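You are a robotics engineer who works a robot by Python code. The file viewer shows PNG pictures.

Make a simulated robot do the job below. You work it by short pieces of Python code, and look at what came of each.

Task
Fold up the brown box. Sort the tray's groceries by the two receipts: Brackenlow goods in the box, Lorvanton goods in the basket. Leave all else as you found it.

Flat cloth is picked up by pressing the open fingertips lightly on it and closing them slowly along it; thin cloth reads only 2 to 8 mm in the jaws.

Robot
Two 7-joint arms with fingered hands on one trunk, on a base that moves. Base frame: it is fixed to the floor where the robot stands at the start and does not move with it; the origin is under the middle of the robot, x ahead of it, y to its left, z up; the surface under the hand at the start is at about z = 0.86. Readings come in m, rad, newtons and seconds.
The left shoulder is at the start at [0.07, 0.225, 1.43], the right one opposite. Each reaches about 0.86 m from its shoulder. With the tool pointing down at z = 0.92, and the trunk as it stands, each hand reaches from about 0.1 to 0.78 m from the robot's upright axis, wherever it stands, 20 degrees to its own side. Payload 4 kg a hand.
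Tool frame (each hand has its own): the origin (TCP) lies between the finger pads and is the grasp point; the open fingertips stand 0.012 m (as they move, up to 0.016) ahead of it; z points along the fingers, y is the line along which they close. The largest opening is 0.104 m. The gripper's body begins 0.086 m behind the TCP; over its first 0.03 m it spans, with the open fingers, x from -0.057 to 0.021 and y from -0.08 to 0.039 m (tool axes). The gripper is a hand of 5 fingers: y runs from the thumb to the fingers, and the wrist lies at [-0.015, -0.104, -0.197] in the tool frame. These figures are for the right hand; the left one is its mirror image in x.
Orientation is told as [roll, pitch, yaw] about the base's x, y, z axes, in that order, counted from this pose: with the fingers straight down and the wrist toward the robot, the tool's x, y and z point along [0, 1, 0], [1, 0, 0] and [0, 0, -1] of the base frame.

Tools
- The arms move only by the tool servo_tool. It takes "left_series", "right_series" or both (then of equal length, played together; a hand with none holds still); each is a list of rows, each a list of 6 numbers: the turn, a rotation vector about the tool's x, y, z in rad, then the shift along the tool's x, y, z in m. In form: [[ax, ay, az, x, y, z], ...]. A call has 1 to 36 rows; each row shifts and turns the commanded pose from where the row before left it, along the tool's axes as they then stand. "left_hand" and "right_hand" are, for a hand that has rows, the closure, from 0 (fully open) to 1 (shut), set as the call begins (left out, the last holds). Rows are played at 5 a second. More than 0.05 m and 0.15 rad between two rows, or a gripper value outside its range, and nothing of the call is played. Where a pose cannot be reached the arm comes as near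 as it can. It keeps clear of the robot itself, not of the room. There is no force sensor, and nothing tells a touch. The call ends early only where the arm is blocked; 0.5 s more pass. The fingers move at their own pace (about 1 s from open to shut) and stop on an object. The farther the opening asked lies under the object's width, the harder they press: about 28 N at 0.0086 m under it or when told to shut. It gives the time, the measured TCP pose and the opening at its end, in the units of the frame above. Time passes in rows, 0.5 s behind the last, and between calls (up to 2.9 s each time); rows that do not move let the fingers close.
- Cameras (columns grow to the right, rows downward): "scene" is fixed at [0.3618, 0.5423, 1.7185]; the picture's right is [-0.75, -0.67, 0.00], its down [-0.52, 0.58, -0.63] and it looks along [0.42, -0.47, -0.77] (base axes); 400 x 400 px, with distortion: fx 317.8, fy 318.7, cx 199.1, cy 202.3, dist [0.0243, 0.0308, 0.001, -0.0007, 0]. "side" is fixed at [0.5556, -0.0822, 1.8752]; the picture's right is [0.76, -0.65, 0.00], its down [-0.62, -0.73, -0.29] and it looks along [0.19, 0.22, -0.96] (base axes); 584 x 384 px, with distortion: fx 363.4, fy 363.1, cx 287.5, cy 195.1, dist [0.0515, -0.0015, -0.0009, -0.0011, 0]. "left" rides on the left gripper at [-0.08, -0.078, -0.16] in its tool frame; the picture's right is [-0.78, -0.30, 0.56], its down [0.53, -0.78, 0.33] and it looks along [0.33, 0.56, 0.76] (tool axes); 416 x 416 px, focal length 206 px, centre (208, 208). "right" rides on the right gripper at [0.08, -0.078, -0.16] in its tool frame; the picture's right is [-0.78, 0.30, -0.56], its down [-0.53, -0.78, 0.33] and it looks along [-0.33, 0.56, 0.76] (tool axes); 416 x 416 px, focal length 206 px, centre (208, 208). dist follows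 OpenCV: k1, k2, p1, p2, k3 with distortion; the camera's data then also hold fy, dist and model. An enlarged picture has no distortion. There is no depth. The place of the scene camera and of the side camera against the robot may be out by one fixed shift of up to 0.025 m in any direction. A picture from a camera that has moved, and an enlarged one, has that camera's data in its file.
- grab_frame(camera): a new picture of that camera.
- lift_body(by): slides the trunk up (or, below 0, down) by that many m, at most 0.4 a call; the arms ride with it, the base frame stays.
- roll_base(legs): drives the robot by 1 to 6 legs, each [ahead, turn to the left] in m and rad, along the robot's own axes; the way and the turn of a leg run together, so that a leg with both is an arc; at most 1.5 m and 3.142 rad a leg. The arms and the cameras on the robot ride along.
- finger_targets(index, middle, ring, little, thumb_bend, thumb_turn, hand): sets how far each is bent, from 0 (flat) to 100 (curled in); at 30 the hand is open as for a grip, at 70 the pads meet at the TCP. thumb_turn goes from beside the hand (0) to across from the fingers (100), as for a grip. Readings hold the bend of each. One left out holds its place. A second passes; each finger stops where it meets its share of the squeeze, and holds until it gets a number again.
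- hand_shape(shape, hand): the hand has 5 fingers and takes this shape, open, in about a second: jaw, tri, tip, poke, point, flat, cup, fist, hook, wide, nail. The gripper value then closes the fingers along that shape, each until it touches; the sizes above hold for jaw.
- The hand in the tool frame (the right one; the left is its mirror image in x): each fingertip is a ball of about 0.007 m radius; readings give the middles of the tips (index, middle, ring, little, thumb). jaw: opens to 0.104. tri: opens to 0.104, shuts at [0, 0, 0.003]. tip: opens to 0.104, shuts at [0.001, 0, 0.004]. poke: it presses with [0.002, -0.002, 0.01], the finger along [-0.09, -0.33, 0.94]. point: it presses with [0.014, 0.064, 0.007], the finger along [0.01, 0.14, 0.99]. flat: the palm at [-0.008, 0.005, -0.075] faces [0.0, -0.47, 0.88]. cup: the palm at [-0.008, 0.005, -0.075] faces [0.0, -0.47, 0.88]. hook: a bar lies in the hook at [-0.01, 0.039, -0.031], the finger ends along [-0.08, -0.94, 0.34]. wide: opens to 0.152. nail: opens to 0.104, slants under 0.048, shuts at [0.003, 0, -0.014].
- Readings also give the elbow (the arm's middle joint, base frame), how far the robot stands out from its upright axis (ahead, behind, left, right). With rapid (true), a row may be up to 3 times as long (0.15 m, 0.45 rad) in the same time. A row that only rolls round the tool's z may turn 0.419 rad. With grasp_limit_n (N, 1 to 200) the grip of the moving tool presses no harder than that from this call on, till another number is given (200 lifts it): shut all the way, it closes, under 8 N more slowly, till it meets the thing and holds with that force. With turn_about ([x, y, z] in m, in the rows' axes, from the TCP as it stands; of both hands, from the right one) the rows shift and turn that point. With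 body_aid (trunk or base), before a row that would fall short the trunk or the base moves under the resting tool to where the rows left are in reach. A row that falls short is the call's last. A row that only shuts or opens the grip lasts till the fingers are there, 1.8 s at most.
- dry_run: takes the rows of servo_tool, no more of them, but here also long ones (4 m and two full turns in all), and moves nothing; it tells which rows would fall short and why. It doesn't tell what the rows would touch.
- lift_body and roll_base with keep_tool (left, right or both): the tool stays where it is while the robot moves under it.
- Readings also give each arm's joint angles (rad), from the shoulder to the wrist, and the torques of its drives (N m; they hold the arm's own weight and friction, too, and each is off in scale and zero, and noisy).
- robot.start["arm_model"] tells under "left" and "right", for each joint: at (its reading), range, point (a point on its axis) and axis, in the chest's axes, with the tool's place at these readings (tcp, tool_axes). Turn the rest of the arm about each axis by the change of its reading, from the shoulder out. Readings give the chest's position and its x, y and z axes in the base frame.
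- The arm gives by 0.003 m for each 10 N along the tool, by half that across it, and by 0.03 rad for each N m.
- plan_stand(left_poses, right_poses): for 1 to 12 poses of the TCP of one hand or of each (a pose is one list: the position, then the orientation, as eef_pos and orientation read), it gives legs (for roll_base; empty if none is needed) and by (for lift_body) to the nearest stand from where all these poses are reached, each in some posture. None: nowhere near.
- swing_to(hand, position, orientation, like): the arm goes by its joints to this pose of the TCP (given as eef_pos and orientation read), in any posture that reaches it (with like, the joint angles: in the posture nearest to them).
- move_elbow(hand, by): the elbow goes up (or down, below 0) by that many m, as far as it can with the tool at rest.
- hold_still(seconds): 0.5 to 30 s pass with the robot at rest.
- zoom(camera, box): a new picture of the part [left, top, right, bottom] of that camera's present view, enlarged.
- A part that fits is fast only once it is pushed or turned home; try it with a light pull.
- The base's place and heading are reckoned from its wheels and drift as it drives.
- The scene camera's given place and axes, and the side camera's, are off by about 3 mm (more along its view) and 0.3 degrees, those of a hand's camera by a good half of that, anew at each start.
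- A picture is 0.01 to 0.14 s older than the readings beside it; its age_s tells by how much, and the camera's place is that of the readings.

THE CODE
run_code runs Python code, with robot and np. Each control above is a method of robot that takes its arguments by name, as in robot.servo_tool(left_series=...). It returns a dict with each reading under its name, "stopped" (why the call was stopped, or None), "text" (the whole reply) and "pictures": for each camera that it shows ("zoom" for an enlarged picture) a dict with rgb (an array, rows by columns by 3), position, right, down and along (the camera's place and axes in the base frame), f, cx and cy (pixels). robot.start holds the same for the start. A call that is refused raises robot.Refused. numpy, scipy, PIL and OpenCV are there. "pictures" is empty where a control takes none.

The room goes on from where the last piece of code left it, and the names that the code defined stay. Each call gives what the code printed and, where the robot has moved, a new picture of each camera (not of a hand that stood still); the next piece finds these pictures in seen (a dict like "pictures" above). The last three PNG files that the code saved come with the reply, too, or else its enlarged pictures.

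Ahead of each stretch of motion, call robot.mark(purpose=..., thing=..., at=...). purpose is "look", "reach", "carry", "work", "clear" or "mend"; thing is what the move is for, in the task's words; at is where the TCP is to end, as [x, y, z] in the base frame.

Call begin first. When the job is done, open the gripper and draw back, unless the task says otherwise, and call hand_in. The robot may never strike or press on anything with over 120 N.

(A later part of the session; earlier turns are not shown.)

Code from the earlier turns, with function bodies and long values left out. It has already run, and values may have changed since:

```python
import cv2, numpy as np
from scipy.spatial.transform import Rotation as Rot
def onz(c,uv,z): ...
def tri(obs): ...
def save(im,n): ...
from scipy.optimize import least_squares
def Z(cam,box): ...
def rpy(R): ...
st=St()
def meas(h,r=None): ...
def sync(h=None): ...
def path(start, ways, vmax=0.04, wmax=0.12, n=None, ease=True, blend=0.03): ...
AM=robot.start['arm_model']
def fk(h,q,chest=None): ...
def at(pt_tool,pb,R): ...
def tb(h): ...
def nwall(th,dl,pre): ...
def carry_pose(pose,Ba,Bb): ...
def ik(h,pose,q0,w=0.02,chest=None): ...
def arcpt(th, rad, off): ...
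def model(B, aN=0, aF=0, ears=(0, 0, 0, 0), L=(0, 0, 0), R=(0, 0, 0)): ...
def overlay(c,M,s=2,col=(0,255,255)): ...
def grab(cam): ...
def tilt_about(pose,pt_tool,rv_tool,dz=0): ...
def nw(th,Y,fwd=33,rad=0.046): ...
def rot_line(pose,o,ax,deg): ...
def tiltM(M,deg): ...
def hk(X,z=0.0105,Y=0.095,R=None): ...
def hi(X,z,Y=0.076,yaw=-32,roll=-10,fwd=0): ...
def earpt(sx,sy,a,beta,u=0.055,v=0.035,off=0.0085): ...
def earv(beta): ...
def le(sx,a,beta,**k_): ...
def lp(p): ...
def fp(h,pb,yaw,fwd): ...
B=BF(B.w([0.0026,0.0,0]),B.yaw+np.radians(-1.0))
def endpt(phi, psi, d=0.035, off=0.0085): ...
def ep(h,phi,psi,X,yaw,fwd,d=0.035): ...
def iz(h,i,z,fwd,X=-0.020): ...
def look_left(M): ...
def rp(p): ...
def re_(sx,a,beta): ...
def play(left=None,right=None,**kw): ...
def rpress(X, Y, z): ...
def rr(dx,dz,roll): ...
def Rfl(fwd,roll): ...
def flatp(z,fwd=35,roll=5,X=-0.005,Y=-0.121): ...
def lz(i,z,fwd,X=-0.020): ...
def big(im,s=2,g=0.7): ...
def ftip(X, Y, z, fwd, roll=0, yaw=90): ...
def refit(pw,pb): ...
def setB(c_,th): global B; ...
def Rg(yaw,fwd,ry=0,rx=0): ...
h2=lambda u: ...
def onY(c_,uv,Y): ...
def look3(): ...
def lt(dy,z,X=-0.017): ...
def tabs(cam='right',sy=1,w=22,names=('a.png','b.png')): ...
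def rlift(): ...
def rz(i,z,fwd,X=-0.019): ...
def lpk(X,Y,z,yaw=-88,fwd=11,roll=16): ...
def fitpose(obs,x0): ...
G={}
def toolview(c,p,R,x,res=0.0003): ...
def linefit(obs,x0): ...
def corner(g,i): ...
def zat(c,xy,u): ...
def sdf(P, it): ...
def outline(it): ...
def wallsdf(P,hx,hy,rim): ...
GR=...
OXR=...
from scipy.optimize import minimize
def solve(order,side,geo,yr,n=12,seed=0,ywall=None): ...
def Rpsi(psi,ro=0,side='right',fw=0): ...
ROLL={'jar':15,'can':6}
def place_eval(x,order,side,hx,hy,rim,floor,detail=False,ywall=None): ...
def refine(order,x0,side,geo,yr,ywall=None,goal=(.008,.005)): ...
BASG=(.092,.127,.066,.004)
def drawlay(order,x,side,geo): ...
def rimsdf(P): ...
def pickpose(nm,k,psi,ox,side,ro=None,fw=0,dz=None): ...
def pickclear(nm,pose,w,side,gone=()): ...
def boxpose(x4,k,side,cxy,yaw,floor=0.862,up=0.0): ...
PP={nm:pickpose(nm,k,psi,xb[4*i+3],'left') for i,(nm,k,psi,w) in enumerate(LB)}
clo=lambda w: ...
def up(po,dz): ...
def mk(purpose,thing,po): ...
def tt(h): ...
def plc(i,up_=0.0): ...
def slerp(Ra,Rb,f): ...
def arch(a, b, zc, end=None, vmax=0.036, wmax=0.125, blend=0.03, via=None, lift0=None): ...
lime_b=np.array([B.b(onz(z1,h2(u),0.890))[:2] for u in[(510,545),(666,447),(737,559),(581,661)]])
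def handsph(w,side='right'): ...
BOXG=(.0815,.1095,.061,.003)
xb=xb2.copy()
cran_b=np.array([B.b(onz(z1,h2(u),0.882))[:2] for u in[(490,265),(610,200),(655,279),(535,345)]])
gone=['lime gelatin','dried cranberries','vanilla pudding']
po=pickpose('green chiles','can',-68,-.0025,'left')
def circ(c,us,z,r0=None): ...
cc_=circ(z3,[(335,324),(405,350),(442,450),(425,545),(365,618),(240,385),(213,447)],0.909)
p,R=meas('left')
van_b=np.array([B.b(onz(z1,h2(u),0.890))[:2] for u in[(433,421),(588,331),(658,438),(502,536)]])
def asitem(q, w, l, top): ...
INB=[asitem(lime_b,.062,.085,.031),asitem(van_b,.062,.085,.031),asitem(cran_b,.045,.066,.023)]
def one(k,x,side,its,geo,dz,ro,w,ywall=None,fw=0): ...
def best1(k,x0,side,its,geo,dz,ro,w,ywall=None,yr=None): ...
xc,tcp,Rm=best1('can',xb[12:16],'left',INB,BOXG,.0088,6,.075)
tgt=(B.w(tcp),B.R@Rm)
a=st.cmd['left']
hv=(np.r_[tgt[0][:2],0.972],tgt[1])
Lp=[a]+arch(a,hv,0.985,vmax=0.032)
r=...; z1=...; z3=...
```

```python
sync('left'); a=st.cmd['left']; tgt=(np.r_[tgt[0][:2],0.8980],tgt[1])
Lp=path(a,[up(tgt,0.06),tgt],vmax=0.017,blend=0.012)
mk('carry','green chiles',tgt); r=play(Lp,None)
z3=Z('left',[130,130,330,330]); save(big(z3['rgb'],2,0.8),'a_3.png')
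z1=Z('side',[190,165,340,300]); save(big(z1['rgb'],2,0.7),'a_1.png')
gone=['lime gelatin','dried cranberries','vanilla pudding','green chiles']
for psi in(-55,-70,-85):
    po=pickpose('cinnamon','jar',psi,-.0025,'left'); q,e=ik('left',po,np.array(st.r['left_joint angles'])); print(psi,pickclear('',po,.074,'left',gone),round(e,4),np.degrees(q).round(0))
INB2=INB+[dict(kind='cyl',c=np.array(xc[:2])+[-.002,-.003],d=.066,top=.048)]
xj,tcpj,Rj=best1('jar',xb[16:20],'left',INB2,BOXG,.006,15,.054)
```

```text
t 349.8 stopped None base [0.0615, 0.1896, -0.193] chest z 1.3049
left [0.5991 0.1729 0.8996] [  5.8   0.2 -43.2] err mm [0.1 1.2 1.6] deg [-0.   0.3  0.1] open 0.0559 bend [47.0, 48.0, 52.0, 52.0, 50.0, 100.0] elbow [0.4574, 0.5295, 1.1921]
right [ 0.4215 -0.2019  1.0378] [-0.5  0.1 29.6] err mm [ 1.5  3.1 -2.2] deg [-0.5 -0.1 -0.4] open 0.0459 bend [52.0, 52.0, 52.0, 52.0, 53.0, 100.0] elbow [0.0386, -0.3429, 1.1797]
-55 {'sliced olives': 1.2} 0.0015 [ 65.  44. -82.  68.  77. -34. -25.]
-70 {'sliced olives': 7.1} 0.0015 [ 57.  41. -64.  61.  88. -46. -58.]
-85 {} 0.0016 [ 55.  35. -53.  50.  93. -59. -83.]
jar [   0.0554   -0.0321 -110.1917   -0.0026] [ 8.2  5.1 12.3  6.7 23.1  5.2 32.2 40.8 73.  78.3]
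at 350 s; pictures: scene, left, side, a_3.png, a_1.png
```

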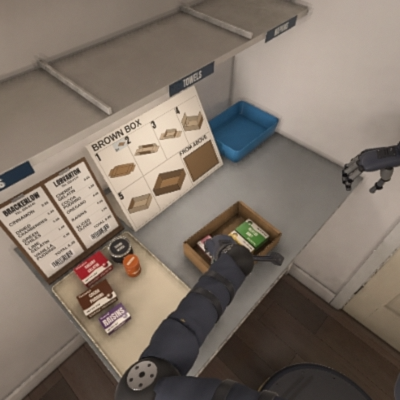

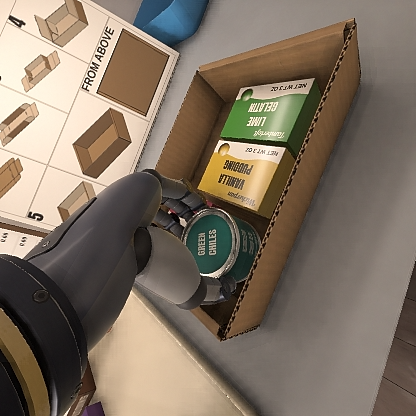

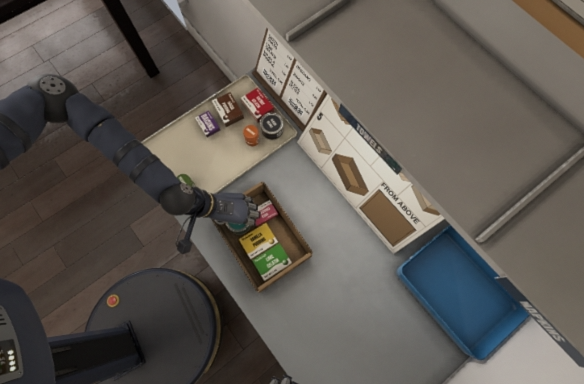

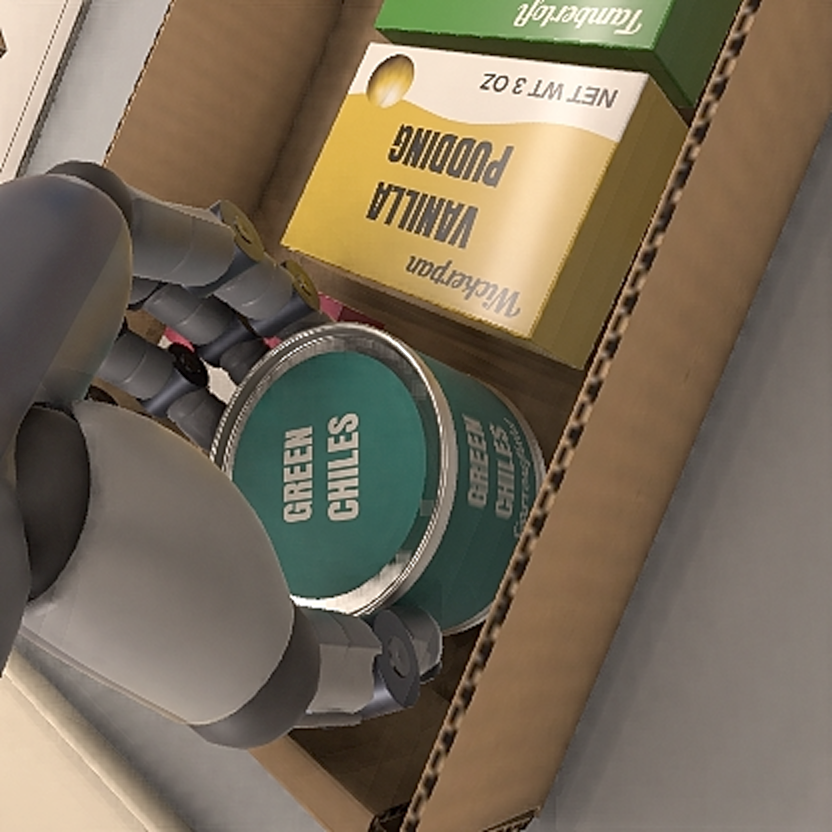

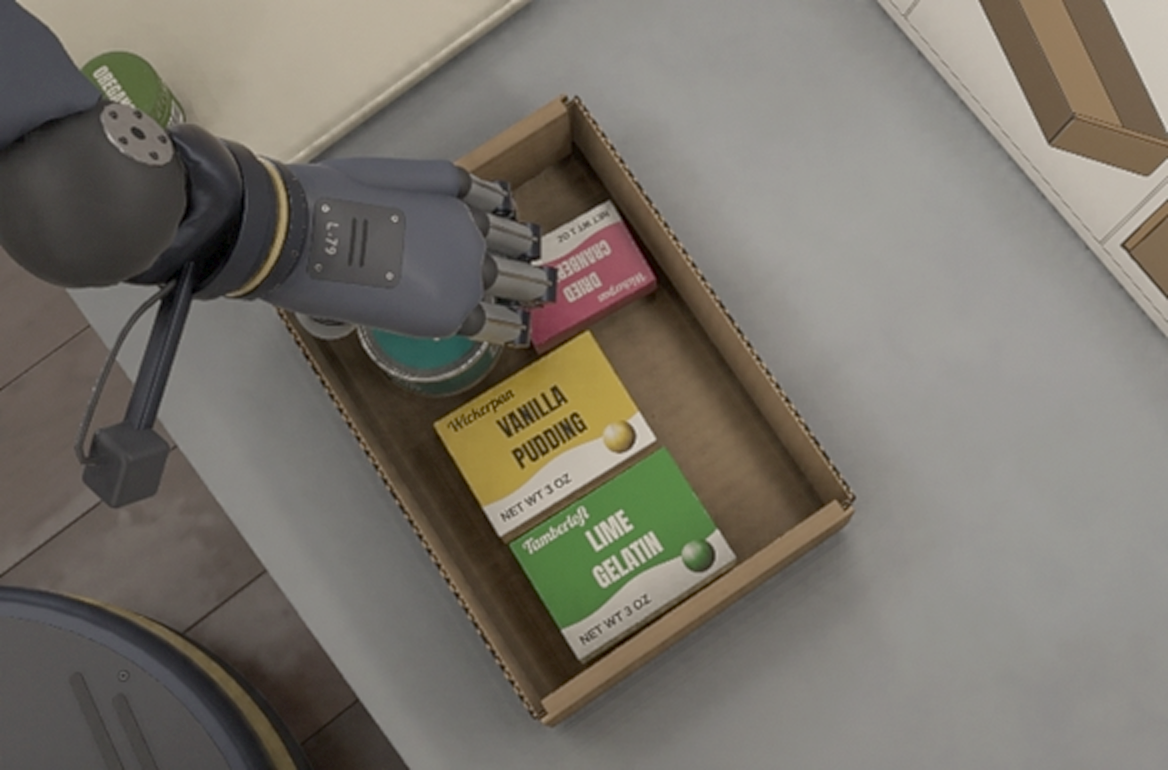

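```python
GR['jar']=(GR['jar'][0],.042,.007,0)
po=pickpose('cinnamon','jar',-80,-.003,'left'); PP['cinnamon']=po; print(pickclear('',po,.074,'left',gone))
def arch2(a,b,zc,slow=0.03,**kw):
    return arch(a,up(b,slow),zc,**kw)[:-1]+[up(b,slow*0.72),up(b,slow*0.3),b]
a=st.cmd['left']; Lp=[a]+arch2(a,po,0.972,vmax=0.032)
print(len(Lp),np.round([np.linalg.norm(b[0]-a_[0]) for a_,b in zip(Lp[:-1],Lp[1:])],3),np.round([p[0][2] for p in Lp],3))
r=play(Lp,None,dry=True)
if 'every row is in reach' in r['text']:
    mk('reach','cinnamon',po)
    r=play(Lp,None,lh=clo(0.073))
    z3=Z('left',[130,130,330,330]); save(big(z3['rgb'],2,0.8),'a_3.png')
    z1=Z('side',[190,165,340,300]); save(big(z1['rgb'],2,0.7),'a_1.png')
```

```text
{'sliced olives': 10.8}
16 [0.017 0.03  0.023 0.025 0.03  0.03  0.03  0.03  0.03  0.03  0.026 0.016 0.019 0.013 0.009] [0.898 0.915 0.945 0.966 0.972 0.972 0.972 0.972 0.972 0.972 0.972 0.967 0.955 0.936 0.924 0.914]
every row is in reach
left fingertips at the last pose, as now bent (base frame): [[0.783, 0.308, 0.908], [0.799, 0.313, 0.913], [0.814, 0.321, 0.92], [0.825, 0.321, 0.937], [0.776, 0.382, 0.911]]
t 354.1 stopped None base [0.0615, 0.1896, -0.193] chest z 1.3045
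left [0.7825 0.3465 0.9142] [ 14.8  -0.1 -80.3] err mm [ 1.1  0.4 -0.3] deg [-0.2  0.2 -0.3] open 0.0755 bend [41.0, 42.0, 41.0, 43.0, 41.0, 99.0] elbow [0.4543, 0.5474, 1.2097]
right [ 0.4215 -0.2018  1.0378] [-0.5  0.1 29.6] err mm [ 1.5  3.2 -2.2] deg [-0.5 -0.1 -0.4] open 0.0459 bend [52.0, 52.0, 52.0, 52.0, 53.0, 100.0] elbow [0.0386, -0.3429, 1.1797]
at 354 s; pictures: scene, left, side, a_3.png, a_1.png
```

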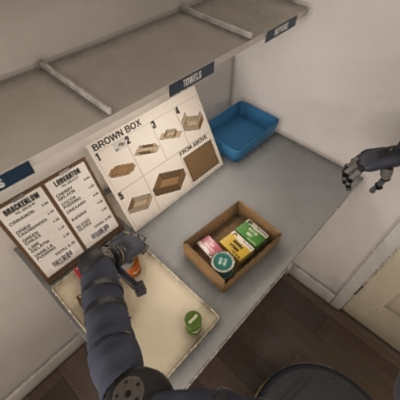

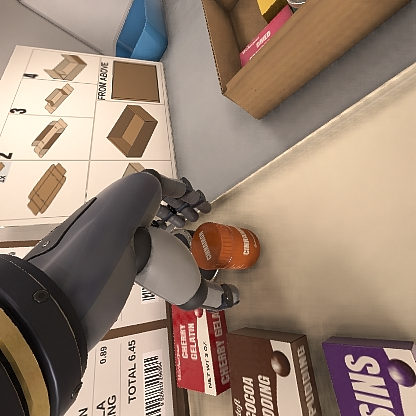

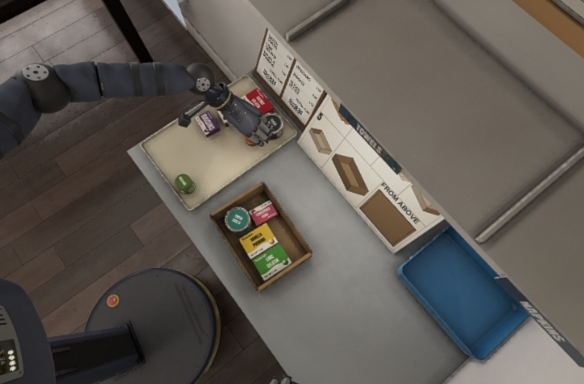

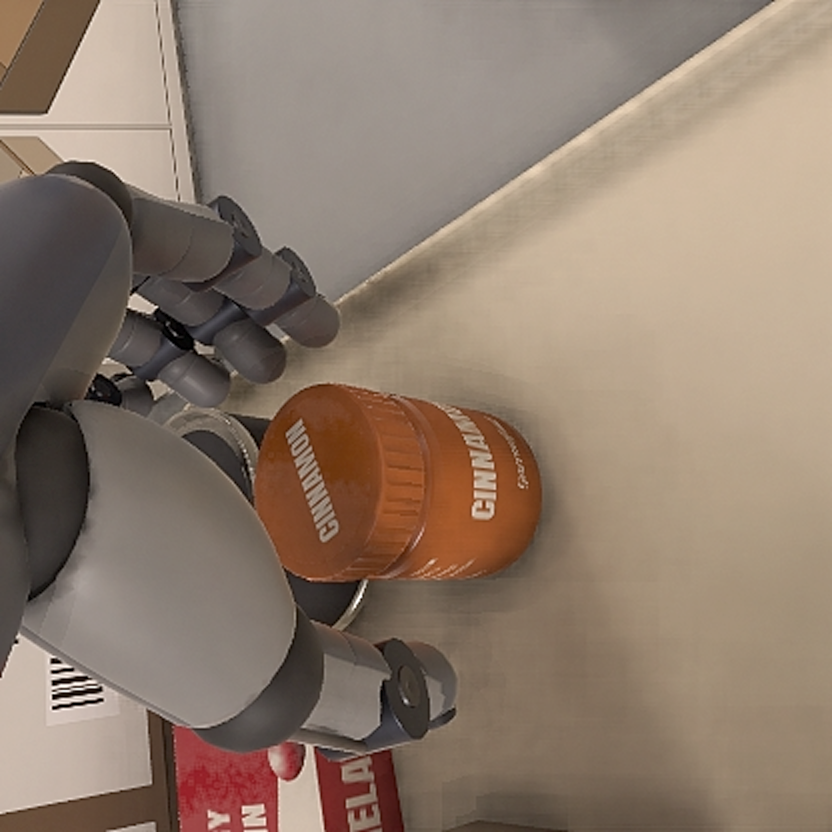

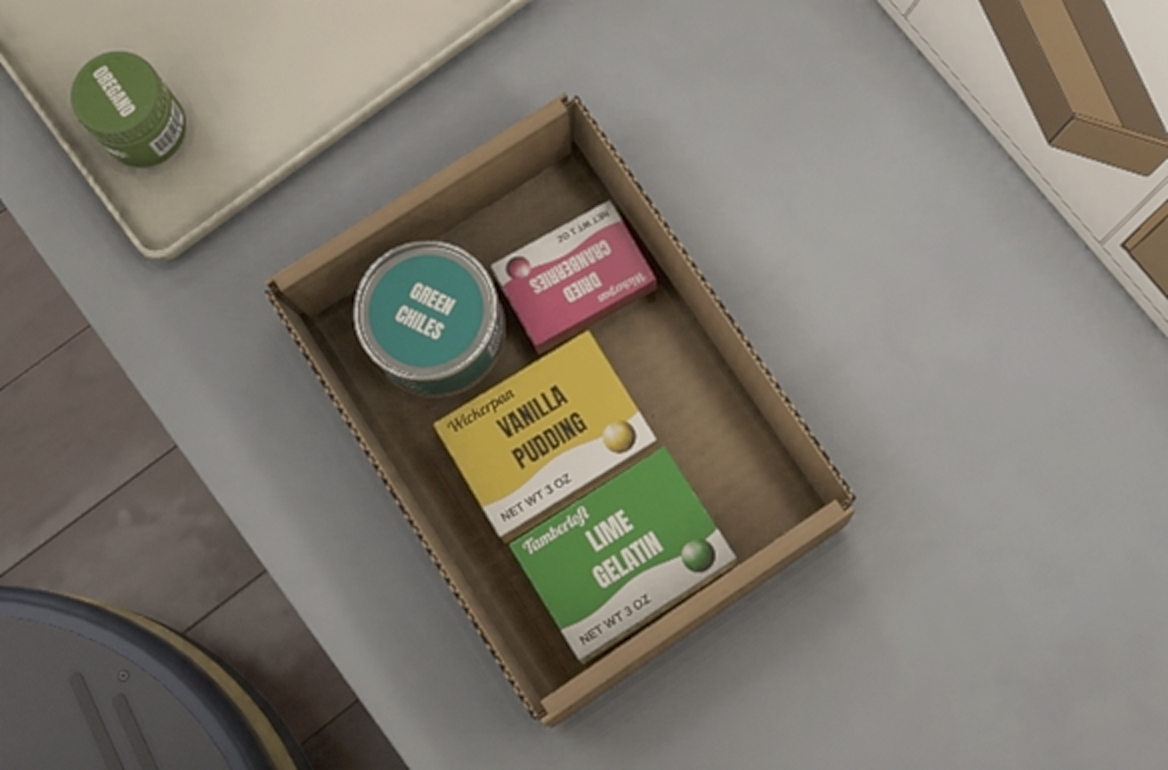

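```python
cc_=circ(z3,[(318,384),(362,410),(380,470),(362,545),(318,579),(270,545),(254,485),(275,418)],0.9215); p,R=meas('left'); print(cc_.round(4),((np.r_[cc_[:2],p[2]]-p)@Rpsi(-80)).round(4))
xj,tcpj,Rj=best1('jar',[0.0554,-0.032,-105,-0.0026],'left',INB2,BOXG,.0073,15,.056,yr=(-107,-90))
tgt=(B.w(tcpj),B.R@Rj)
a=st.cmd['left']; hv=(np.r_[tgt[0][:2],0.982],tgt[1])
Lp=[a]+arch(a,hv,0.998,vmax=0.034); print(len(Lp))
r=play(Lp,None,dry=True)
if 'every row is in reach' in r['text'] and np.linalg.norm(cc_[:2]-G['cinnamon']['c'])<0.004:
    mk('carry','cinnamon',tgt)
    r=play(Lp,None,lh=clo(0.029),grasp_limit_n=14); print(tt('left'))
    z3=Z('left',[130,130,330,330]); save(big(z3['rgb'],2,0.8),'a_3.png')
    z1=Z('side',[190,165,340,300]); save(big(z1['rgb'],2,0.7),'a_1.png')
```

```text
[0.7842 0.345  0.0208] [0.0014 0.0018 0.    ]
jar [   0.0553   -0.032  -106.9985   -0.0026] [ 6.3  5.2 11.7  6.7 24.2  5.1 30.3 40.7 70.6 78.2]
15
every row is in reach
left fingertips at the last pose, as now bent (base frame): [[0.651, 0.026, 0.976], [0.666, 0.019, 0.981], [0.68, 0.012, 0.988], [0.69, 0.009, 1.005], [0.69, 0.106, 0.979]]
t 358.4 stopped None base [0.0615, 0.1896, -0.193] chest z 1.3049
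left [0.6735 0.067  0.9825] [  15.     0.  -112.9] err mm [0.9 2.9 0.5] deg [-0.  -0.  -0.1] open 0.0334 bend [56.0, 58.0, 63.0, 63.0, 55.0, 100.0] elbow [0.4949, 0.4224, 1.2304]
right [ 0.4216 -0.2016  1.0379] [-0.5  0.1 29.6] err mm [ 1.6  3.4 -2.1] deg [-0.5 -0.1 -0.4] open 0.0459 bend [52.0, 52.0, 52.0, 52.0, 53.0, 100.0] elbow [0.0386, -0.3429, 1.1797]
[[-0.0068  0.0241  0.0042]
 [ 0.0109  0.0238  0.0045]
 [ 0.0276  0.0176  0.0019]
 [ 0.0434  0.019  -0.0128]
 [-0.0003 -0.0261  0.003 ]]
at 358 s; pictures: scene, left, side, a_3.png, a_1.png
```

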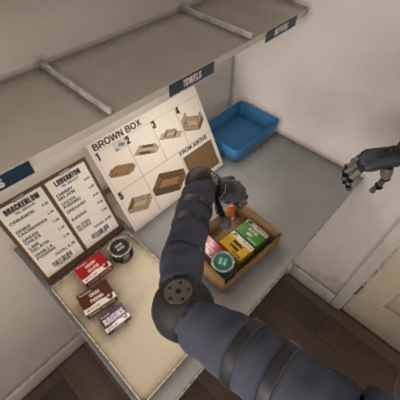

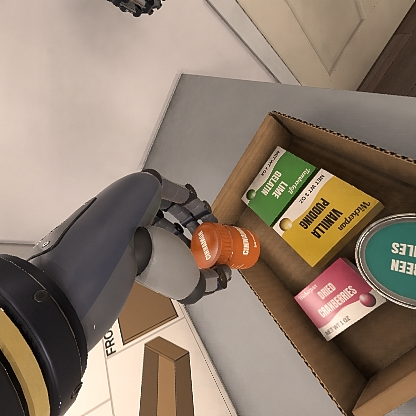

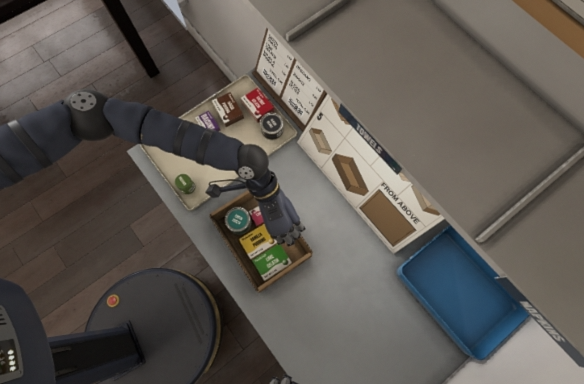

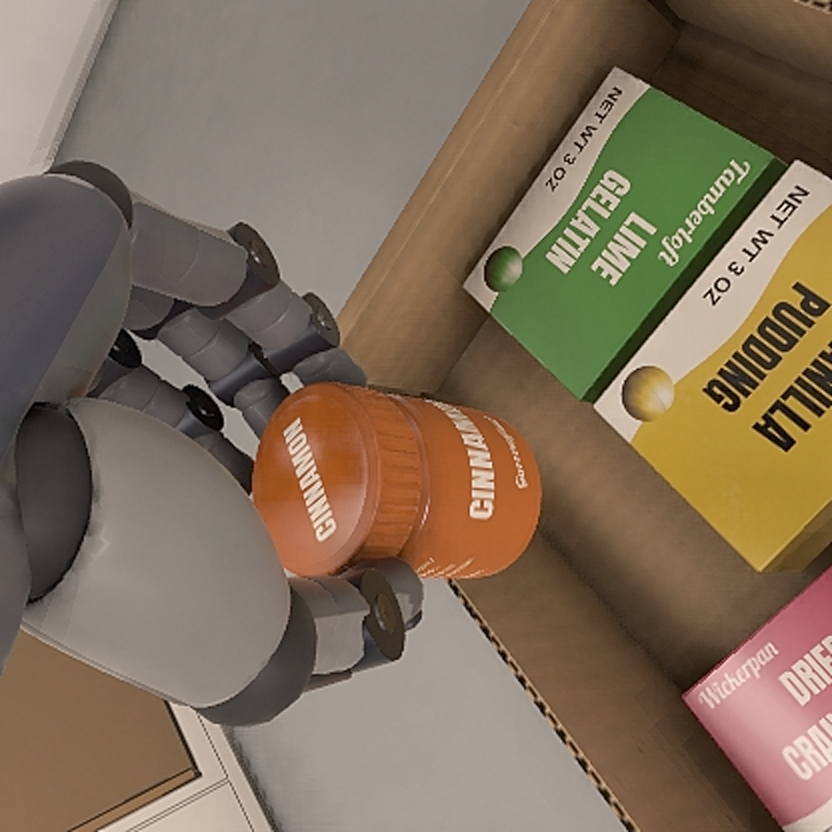

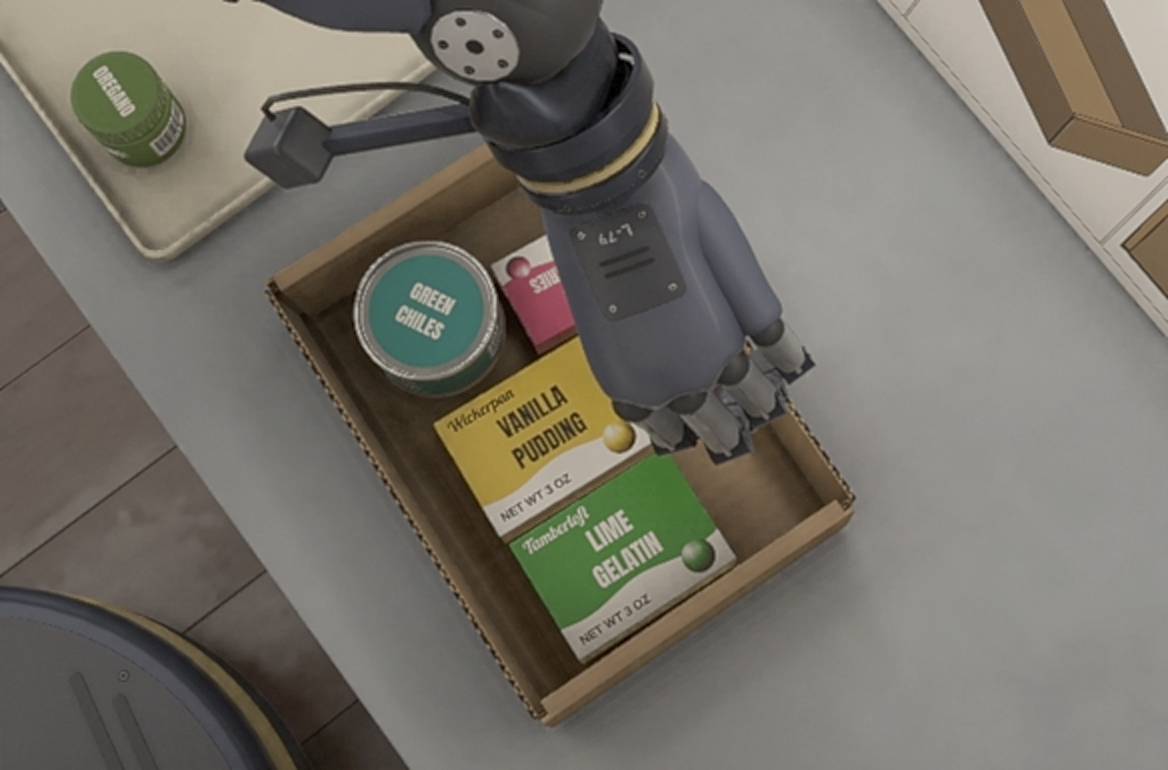

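```python
p,R=meas('left')
cc_=circ(z3,[(317,383),(358,410),(376,470),(358,540),(314,576),(268,542),(252,485),(273,418)],p[2]+0.0073); jb=B.b(np.r_[cc_[:2],0.9])[:2]
ve=np.array([B.b(onz(z3,h2(u),0.890))[:2] for u in[(592,405),(760,572)]]); we=np.array([B.b(onz(z3,h2(u),0.9185))[:2] for u in[(460,592),(625,820)]]); wf=np.array([B.b(onz(z3,h2(u),0.862))[:2] for u in[(545,540),(670,680)]])
print('jar',jb.round(4),cc_[2].round(4),'vanilla edge',ve.round(4),'wall top',we.round(4),'wall foot',wf.round(4))
dX=(ve[:,0].mean()+wf[:,0].mean())/2-jb[0]; print(dX)
if abs(dX)<0.004:
    sync('left'); a=st.cmd['left']; tgt=(np.r_[(a[0]+B.R@[dX,0,0])[:2],0.9122],tgt[1])
    Lp=path(a,[up(tgt,0.06),tgt],vmax=0.016,blend=0.012)
    mk('carry','cinnamon',tgt); r=play(Lp,None)
    z3=Z('left',[130,130,330,330]); save(big(z3['rgb'],2,0.8),'a_3.png')
```

```text
jar [ 0.0539 -0.032 ] 0.0205 vanilla edge [[ 0.0264 -0.0429]
 [ 0.0283  0.0199]] wall top [[ 0.084  -0.0245]
 [ 0.0844  0.042 ]] wall foot [[ 0.0796 -0.0415]
 [ 0.0787  0.0146]]
-0.0006826455671886666
t 360.1 stopped None base [0.0615, 0.1896, -0.193] chest z 1.3079
left [0.6721 0.0653 0.9112] [  15.1    0.  -112.9] err mm [-0.7 -1.8 -1. ] deg [-0.  -0.1 -0.1] open 0.0335 bend [56.0, 58.0, 63.0, 63.0, 55.0, 100.0] elbow [0.4849, 0.4035, 1.191]
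right [ 0.4204 -0.2028  1.0395] [-0.5  0.1 29.6] err mm [ 0.4  2.2 -0.5] deg [-0.5 -0.1 -0.4] open 0.0459 bend [52.0, 52.0, 52.0, 52.0, 53.0, 100.0] elbow [0.0426, -0.3459, 1.1806]
at 360 s; pictures: scene, left, side, a_3.png
```

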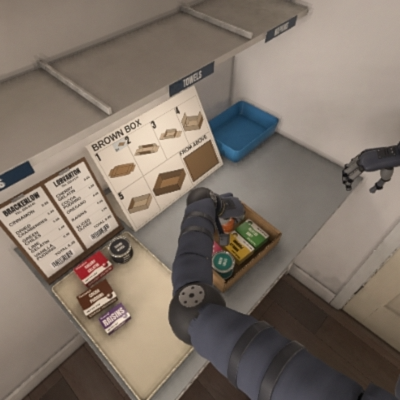

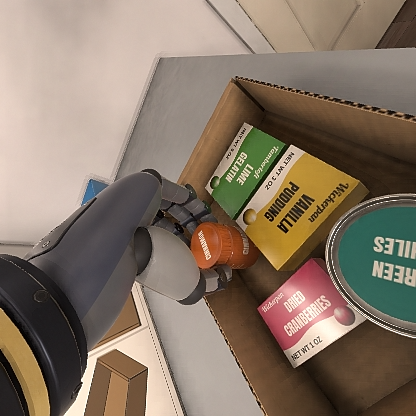

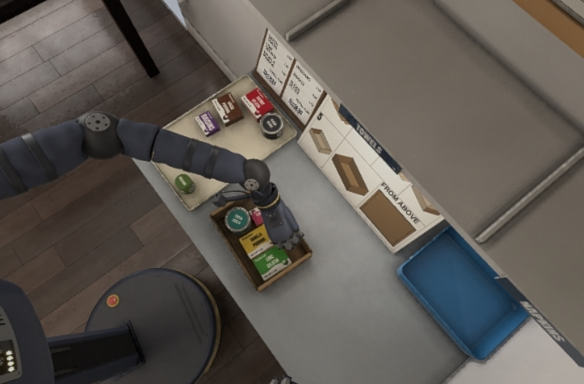

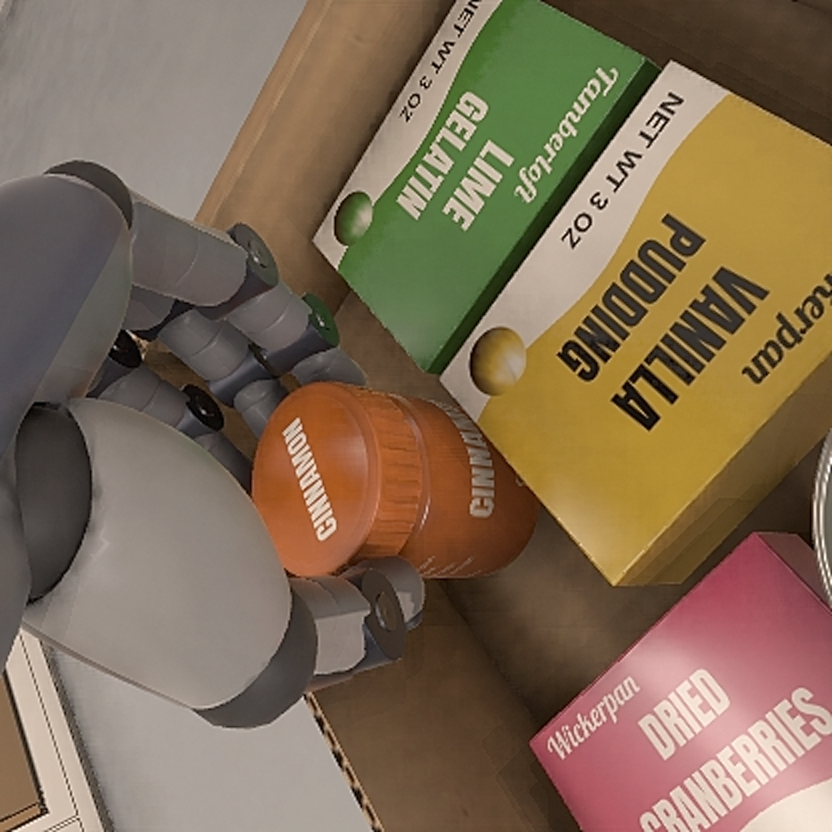

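```python
print(st.r['chest position'],st.r['chest axes'],st.r['robot x, y, heading'],st.r['stands out'],st.r['trunk travel left (down, up)'])
print(np.degrees(AM['right']['range']).round(0).tolist())
HS={(k,s):handsph(min(.104,v[1]+.010),s) for k,v in GR.items() for s in('left','right')}
OXR['smS']=(-.012,-.002); ROLL.update(bigL=4,can=8)
def refine2(order,x0,side,geo,yr,ywall=None):
    sc_=np.tile([.001,.001,1.,.001],len(order)); x=np.array(x0,float).ravel()
    bd=np.array(sum([[(-geo[0]+.02,geo[0]-.02),(-geo[1]+.02,geo[1]-.02),yr,OXR[k]] for k in order],[])); x=np.clip(x,bd[:,0],bd[:,1])
    f=lambda u:np.log(np.exp(-np.clip(place_eval(u*sc_,order,side,*geo,ywall=ywall)*1000,-60,60)*0.8).sum())
    s=minimize(f,x/sc_,method='L-BFGS-B',bounds=bd/sc_[:,None],options=dict(maxiter=60,eps=1e-2)); x=s.x*sc_
    return place_eval(x,order,side,*geo,ywall=ywall).min(),x
SK=[(['bigL','smS','can','bigL','jar'],[[-.02,-.06,0,-.005],[.027,.085,0,-.005],[-.04,.08,-15,-.0025],[-.02,.008,0,-.005],[.058,-.02,-50,-.0025]]),
(['bigL','smS','can','bigL','jar'],[[.012,-.06,0,-.005],[.027,.085,0,-.005],[-.04,.08,-15,-.0025],[.012,.008,0,-.005],[-.06,-.02,-50,-.0025]]),
(['bigL','smS','can','bigL','jar'],[[-.02,.02,0,-.005],[.027,-.065,0,-.005],[-.038,-.062,-10,-.0025],[-.02,.089,0,-.005],[.055,.05,-50,-.0025]]),
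(['bigL','smL','can','bigL','jar'],[[-.02,-.06,0,-.005],[.015,.098,0,-.003],[-.05,.07,-30,-.0025],[-.02,.008,0,-.005],[.058,-.02,-50,-.0025]])]
RK=[]
for order,x0 in SK:
    m,x=refine2(order,x0,'right',BASG,(-65,30),ywall=-0.137); RK.append((m,order,x)); print(order,round(m*1000,1),x.reshape(-1,4).round(4).tolist())
save(np.hstack([drawlay(o,x,'right',BASG) for m,o,x in RK[:2]]),'a_1.png'); save(np.hstack([drawlay(o,x,'right',BASG) for m,o,x in RK[2:]]),'a_2.png')
```

```text
[0.0633, 0.191, 1.3079] [[0.9812, -0.1932, 0.0002], [0.1932, 0.9812, 0.0001], [-0.0002, 0.0, 1.0]] [0.0615, 0.1896, -0.193] [0.663, 0.27, 0.356, 0.608] [-0.8, 0.14]
[[-66.0, 170.0], [-23.0, 147.0], [-147.0, 147.0], [2.0, 144.0], [-164.0, 164.0], [-115.0, 115.0], [-172.0, 172.0]]
['bigL', 'smS', 'can', 'bigL', 'jar'] 5.2 [[-0.0199, -0.0738, -4.7241, -0.011], [0.0228, 0.0767, -11.0163, -0.002], [-0.0416, 0.0794, -37.634, -0.0025], [-0.0235, 0.0032, -9.0788, -0.011], [0.0449, -0.0207, -65.0, -0.0025]]
['bigL', 'smS', 'can', 'bigL', 'jar'] 9.7 [[0.0073, -0.0739, 0.3155, -0.011], [0.0178, 0.0831, 0.174, -0.0039], [-0.0485, 0.07, -53.0715, -0.0025], [0.0104, 0.0036, 7.9128, -0.0086], [-0.0606, -0.0178, -64.2628, -0.0026]]
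['bigL', 'smS', 'can', 'bigL', 'jar'] 5.2 [[-0.0225, 0.017, 1.453, -0.003], [0.0233, -0.0623, -12.6903, -0.0058], [-0.0398, -0.0554, -33.8657, -0.0026], [-0.0181, 0.0882, -0.0082, -0.005], [0.0469, 0.0359, -65.0, -0.0025]]
['bigL', 'smL', 'can', 'bigL', 'jar'] 6.2 [[-0.0217, -0.0757, -3.5331, -0.011], [0.0177, 0.0876, 9.8532, -0.0069], [-0.0525, 0.0696, -59.6465, -0.0025], [-0.023, -0.0042, -3.5902, -0.011], [0.0465, -0.0183, -65.0, -0.0025]]
at 360 s; pictures: a_1.png, a_2.png
```

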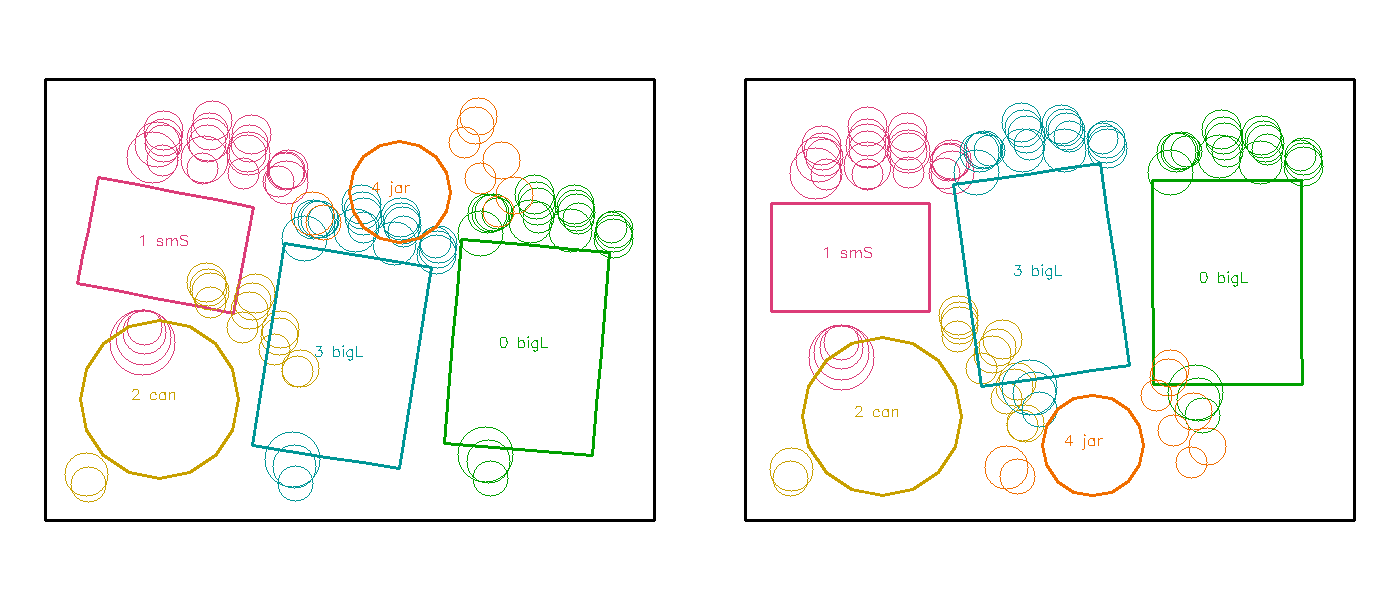

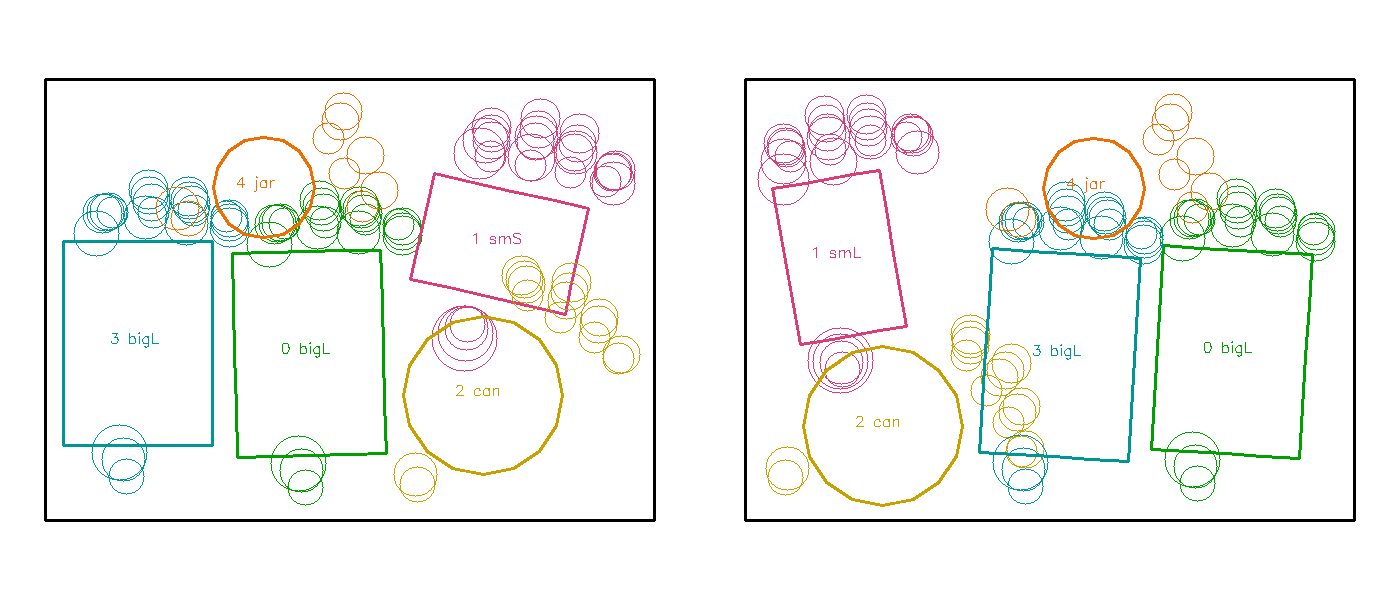

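```python
_,ordk,xk=RK[1]; KC=np.array([0.928,-0.333]); KY=-1.6
LK=[('cocoa pudding','bigL',G['cocoa pudding']['yaw']+90),('raisins','smS',G['raisins']['yaw']),('sliced olives','can',15),('cherry gelatin','bigL',G['cherry gelatin']['yaw']+90),('oregano','jar',35)]
G['oregano']['c']=np.array([0.5495,0.348])
PK_={nm:pickpose(nm,k,psi,xk[4*i+3],'right') for i,(nm,k,psi) in enumerate(LK)}
PL_={nm:boxpose(xk[4*i:4*i+4],k,'right',KC,KY,floor=0.863) for i,(nm,k,psi) in enumerate(LK)}
gone=['lime gelatin','dried cranberries','vanilla pudding','green chiles','cinnamon']
for (nm,k,psi),w in zip(LK,(.1,.07,.088,.1,.07)):
    print(nm,pickclear('',PK_[nm],w,'right',gone)); gone.append(nm)
lo,hi_=np.array(AM['right']['range']).T; qR=np.array(st.r['right_joint angles'])
sh0=(fk('right',qR)[2][1]-np.array(st.r['chest position']))@np.array(st.r['chest axes']).T; print('shoulder in chest',sh0.round(3))
WR=np.array([-0.015,-0.104,-0.197])
def chestat(bx,by,h,z): return np.array([bx,by,z]),Rot.from_euler('z',h,degrees=True).as_matrix()
res=[]
for h in(15,25,35,45):
  for by in np.arange(0.14,0.32,0.02):
    for z in(1.305,1.2):
        c=chestat(0.18,by,h,z); s_=c[0]+c[1]@sh0
        d=[np.linalg.norm(po[0]+po[1]@WR-s_) for po in list(PK_.values())+list(PL_.values())]
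        res.append((max(d),min(d),h,round(by,2),z,s_.round(3)))
for r_ in sorted(res,key=lambda a:a[0])[:3]+sorted([a for a in res if a[4]>1.3],key=lambda a:a[0])[:5]+sorted([a for a in res if a[4]>1.3 and a[2]<=25],key=lambda a:a[0])[:3]: print(np.round(r_[:5],3),r_[5])
# receipts board plane
zr_=Z('scene',[0,150,130,290]); zq=Z('side',[245,20,335,140]); save(big(zq['rgb'],2,0.8),'a_1.png')
```

```text
cocoa pudding {'cocoa pudding': 2.9, 'rim': 3.9, 'floor': 8.6}
raisins {'floor': 3.5}
sliced olives {'sliced olives': 7.4}
cherry gelatin {'cherry gelatin': 2.9, 'floor': 8.6}
oregano {}
shoulder in chest [ 0.07  -0.225  0.   ]
[ 0.618  0.346 35.     0.14   1.2  ] [ 0.366 -0.004  1.2  ]
[ 0.624  0.309 45.     0.14   1.2  ] [0.388 0.03  1.2  ]
[ 0.631  0.327 35.     0.16   1.2  ] [0.366 0.016 1.2  ]
[ 0.646  0.387 35.     0.14   1.305] [ 0.366 -0.004  1.305]
[ 0.653  0.354 45.     0.14   1.305] [0.388 0.03  1.305]
[ 0.659  0.37  35.     0.16   1.305] [0.366 0.016 1.305]
[ 0.661  0.402 25.     0.16   1.305] [ 0.338 -0.014  1.305]
[ 0.661  0.418 25.     0.14   1.305] [ 0.338 -0.034  1.305]
[ 0.661  0.402 25.     0.16   1.305] [ 0.338 -0.014  1.305]
[ 0.661  0.418 25.     0.14   1.305] [ 0.338 -0.034  1.305]
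[ 0.672  0.385 25.     0.18   1.305] [0.338 0.006 1.305]
at 360 s; pictures: a_1.png
```

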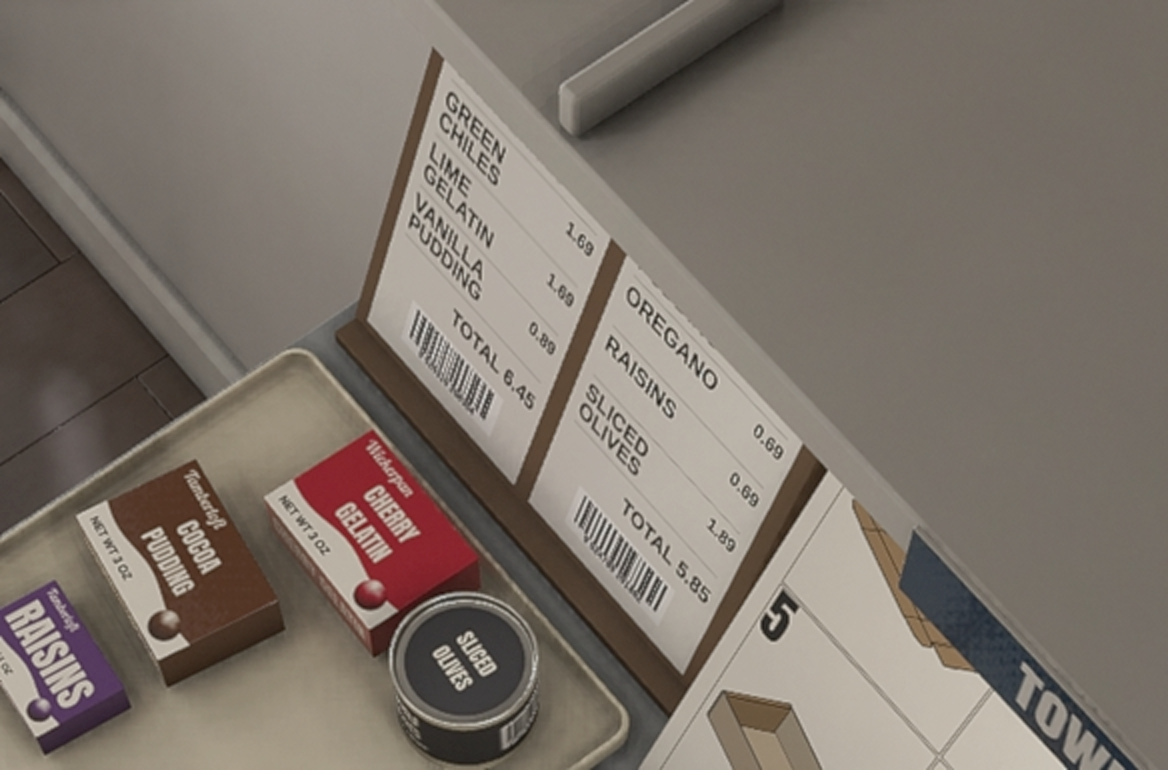

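```python
P7=fk('right',qR)[2]; print('links',np.linalg.norm(P7[3]-P7[1]).round(3),np.linalg.norm(P7[5]-P7[3]).round(3), 'wrist in tool',((P7[5]-fk('right',qR)[0])@fk('right',qR)[1]).round(3))
for ua,ub in(((440,62),None),):
    pass
print('board',[tri([(zr_,h2(a)),(zq,h2(b))])[0].round(3) for a,b in(((292,727),(372,318)),((690,433),(684,677)),((77,428),(449,30)),((395,362),(628,290)))])
ROLL.update(bigL=9,can=8)
PK_={nm:pickpose(nm,k,psi,xk[4*i+3],'right') for i,(nm,k,psi) in enumerate(LK)}
PL_={nm:boxpose(xk[4*i:4*i+4],k,'right',KC,KY,floor=0.863) for i,(nm,k,psi) in enumerate(LK)}
for h in(25,35,45):
    best=[]
    for by in np.arange(0.04,0.22,0.01):
        c=chestat(0.18,by,h,1.28); s_=c[0]+c[1]@sh0
        d=[np.linalg.norm(po[0]+po[1]@WR-s_) for po in list(PK_.values())+list(PL_.values())]; best.append((max(d),by,d))
    m,by,d=min(best); print(h,round(by,2),np.round(d,3))
c=chestat(0.18,0.125,35,1.28)
for nm in PK_:
    for lab,po in(('pick',PK_[nm]),('place',PL_[nm])):
        q,e=ik('right',po,qR,chest=c); print(nm,lab,round(e,4),np.degrees(q).round(0),'margin',np.degrees(np.minimum(q-lo,hi_-q).min()).round(0),'elbow',fk('right',q,c)[2][3].round(3))
def prow(po): return [float(v) for v in np.r_[po[0],rpy(po[1])]]
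print(robot.plan_stand(right_poses=[prow(p) for p in list(PK_.values())+list(PL_.values())])['text'])
```

```text
links 0.331 0.311 wrist in tool [-0.015 -0.104 -0.197]
board [array([0.945, 0.523, 0.873]), array([0.936, 0.28 , 0.873]), array([0.996, 0.509, 1.054]), array([0.99 , 0.388, 0.997])]
25 0.15 [0.599 0.601 0.566 0.635 0.399 0.638 0.594 0.547 0.608 0.59 ]
35 0.12 [0.58  0.589 0.546 0.613 0.392 0.616 0.571 0.522 0.586 0.565]
45 0.08 [0.57  0.584 0.535 0.6   0.393 0.597 0.55  0.501 0.565 0.544]
cocoa pudding pick 0.0007 [ 47.   7. -37.  59.  35. -58. -22.] margin 30.0 elbow [0.588 0.1   1.066]
cocoa pudding place 0.0009 [ -5.  68.  11.  38.  77. -39. -23.] margin 36.0 elbow [ 0.551 -0.265  1.159]
raisins pick 0.0011 [ 46.  -9. -45.  56. -11. -91.  82.] margin 14.0 elbow [0.527 0.172 1.064]
raisins place 0.0002 [ -7.  63.  11.  61.  60. -44.   7.] margin 59.0 elbow [ 0.538 -0.261  1.134]
sliced olives pick 0.0007 [ 42.  13. -33.  72.  -0. -81.  43.] margin 34.0 elbow [0.59  0.059 1.05 ]
sliced olives place 0.0005 [ -6.  61.  10.  78.  23. -85.  74.] margin 30.0 elbow [ 0.536 -0.254  1.12 ]
cherry gelatin pick 0.0012 [ 53.  11. -32.  43.  50. -56. -47.] margin 34.0 elbow [0.618 0.096 1.099]
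cherry gelatin place 0.0003 [-13.  66.  16.  54.  69. -40. -13.] margin 52.0 elbow [ 0.533 -0.274  1.152]
oregano pick 0.0008 [  19.    4.  -53.  113.  -21. -107.   40.] margin 8.0 elbow [0.467 0.043 0.971]
oregano place 0.0005 [ -3.  70.   2.  63.  33. -85.  75.] margin 30.0 elbow [ 0.556 -0.265  1.166]
legs: [[0.0, -0.321], [0.2372, 0.0], [0.0, 1.368]]
by: -0.1
at 360 s; pictures: scene, side
```

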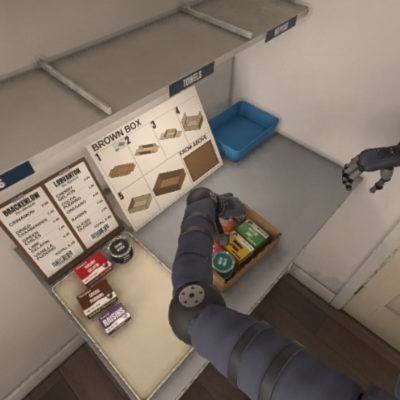

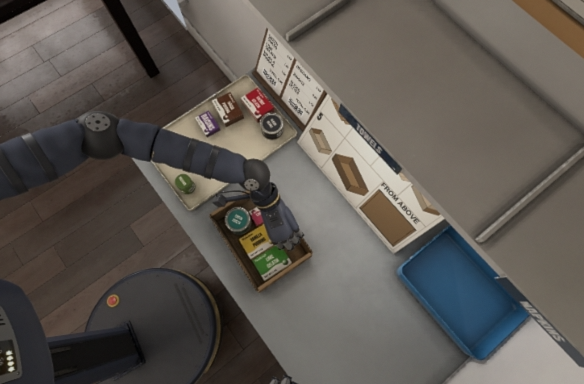

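```python
a=st.cmd['left']
Lp=[a]+path(a,[(np.r_[a[0][:2],0.99],a[1]),(np.array([0.60,0.22,1.03]),Rpsi(-92,6,'left')),(np.array([0.47,0.44,1.05]),Rpsi(-60))],vmax=0.036,blend=0.03)
sync('right'); b=st.cmd['right']
Rp=[b]*7+path(b,[(np.array([0.60,0.02,1.04]),Rpsi(35))],vmax=0.032)
print(len(Lp),len(Rp))
r=play(Lp,Rp,dry=True)
if 'every row is in reach' in r['text']:
    mk('clear','cinnamon',Lp[-1])
    r=play(Lp,Rp,lh=clo(0.056),rh=0.02); print(r['stands out'])
    z1=Z('side',[190,165,340,300]); save(big(z1['rgb'],2,0.7),'a_1.png')
    z2=Z('scene',[170,190,300,300]); save(big(z2['rgb'],2,0.7),'a_2.png')
```

```text
17 18
every row is in reach
left fingertips at the last pose, as now bent (base frame): [[0.476, 0.412, 1.045], [0.49, 0.424, 1.045], [0.502, 0.437, 1.048], [0.516, 0.443, 1.061], [0.455, 0.46, 1.046]]
right fingertips at the last pose, as now bent (base frame): [[0.619, 0.043, 1.038], [0.628, 0.029, 1.037], [0.638, 0.017, 1.041], [0.649, 0.005, 1.053], [0.572, 0.003, 1.039]]
t 365.8 stopped None base [0.0615, 0.1896, -0.193] chest z 1.3036
left [0.4697 0.4381 1.0487] [  0.    0.1 -60.3] err mm [-0.3 -1.9 -1.3] deg [ 0.   0.  -0.3] open 0.0551 bend [48.0, 49.0, 49.0, 49.0, 50.0, 100.0] elbow [0.1933, 0.7297, 1.3027]
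right [0.5982 0.0192 1.042 ] [ 0.2  0.2 34.7] err mm [-1.8 -0.8  2. ] deg [ 0.1  0.3 -0.3] open 0.0983 bend [30.0, 31.0, 31.0, 31.0, 34.0, 98.0] elbow [0.2902, -0.2053, 1.1]
[0.639, 0.27, 0.62, 0.425]
at 366 s; pictures: scene, right, left, side, a_1.png, a_2.png
```

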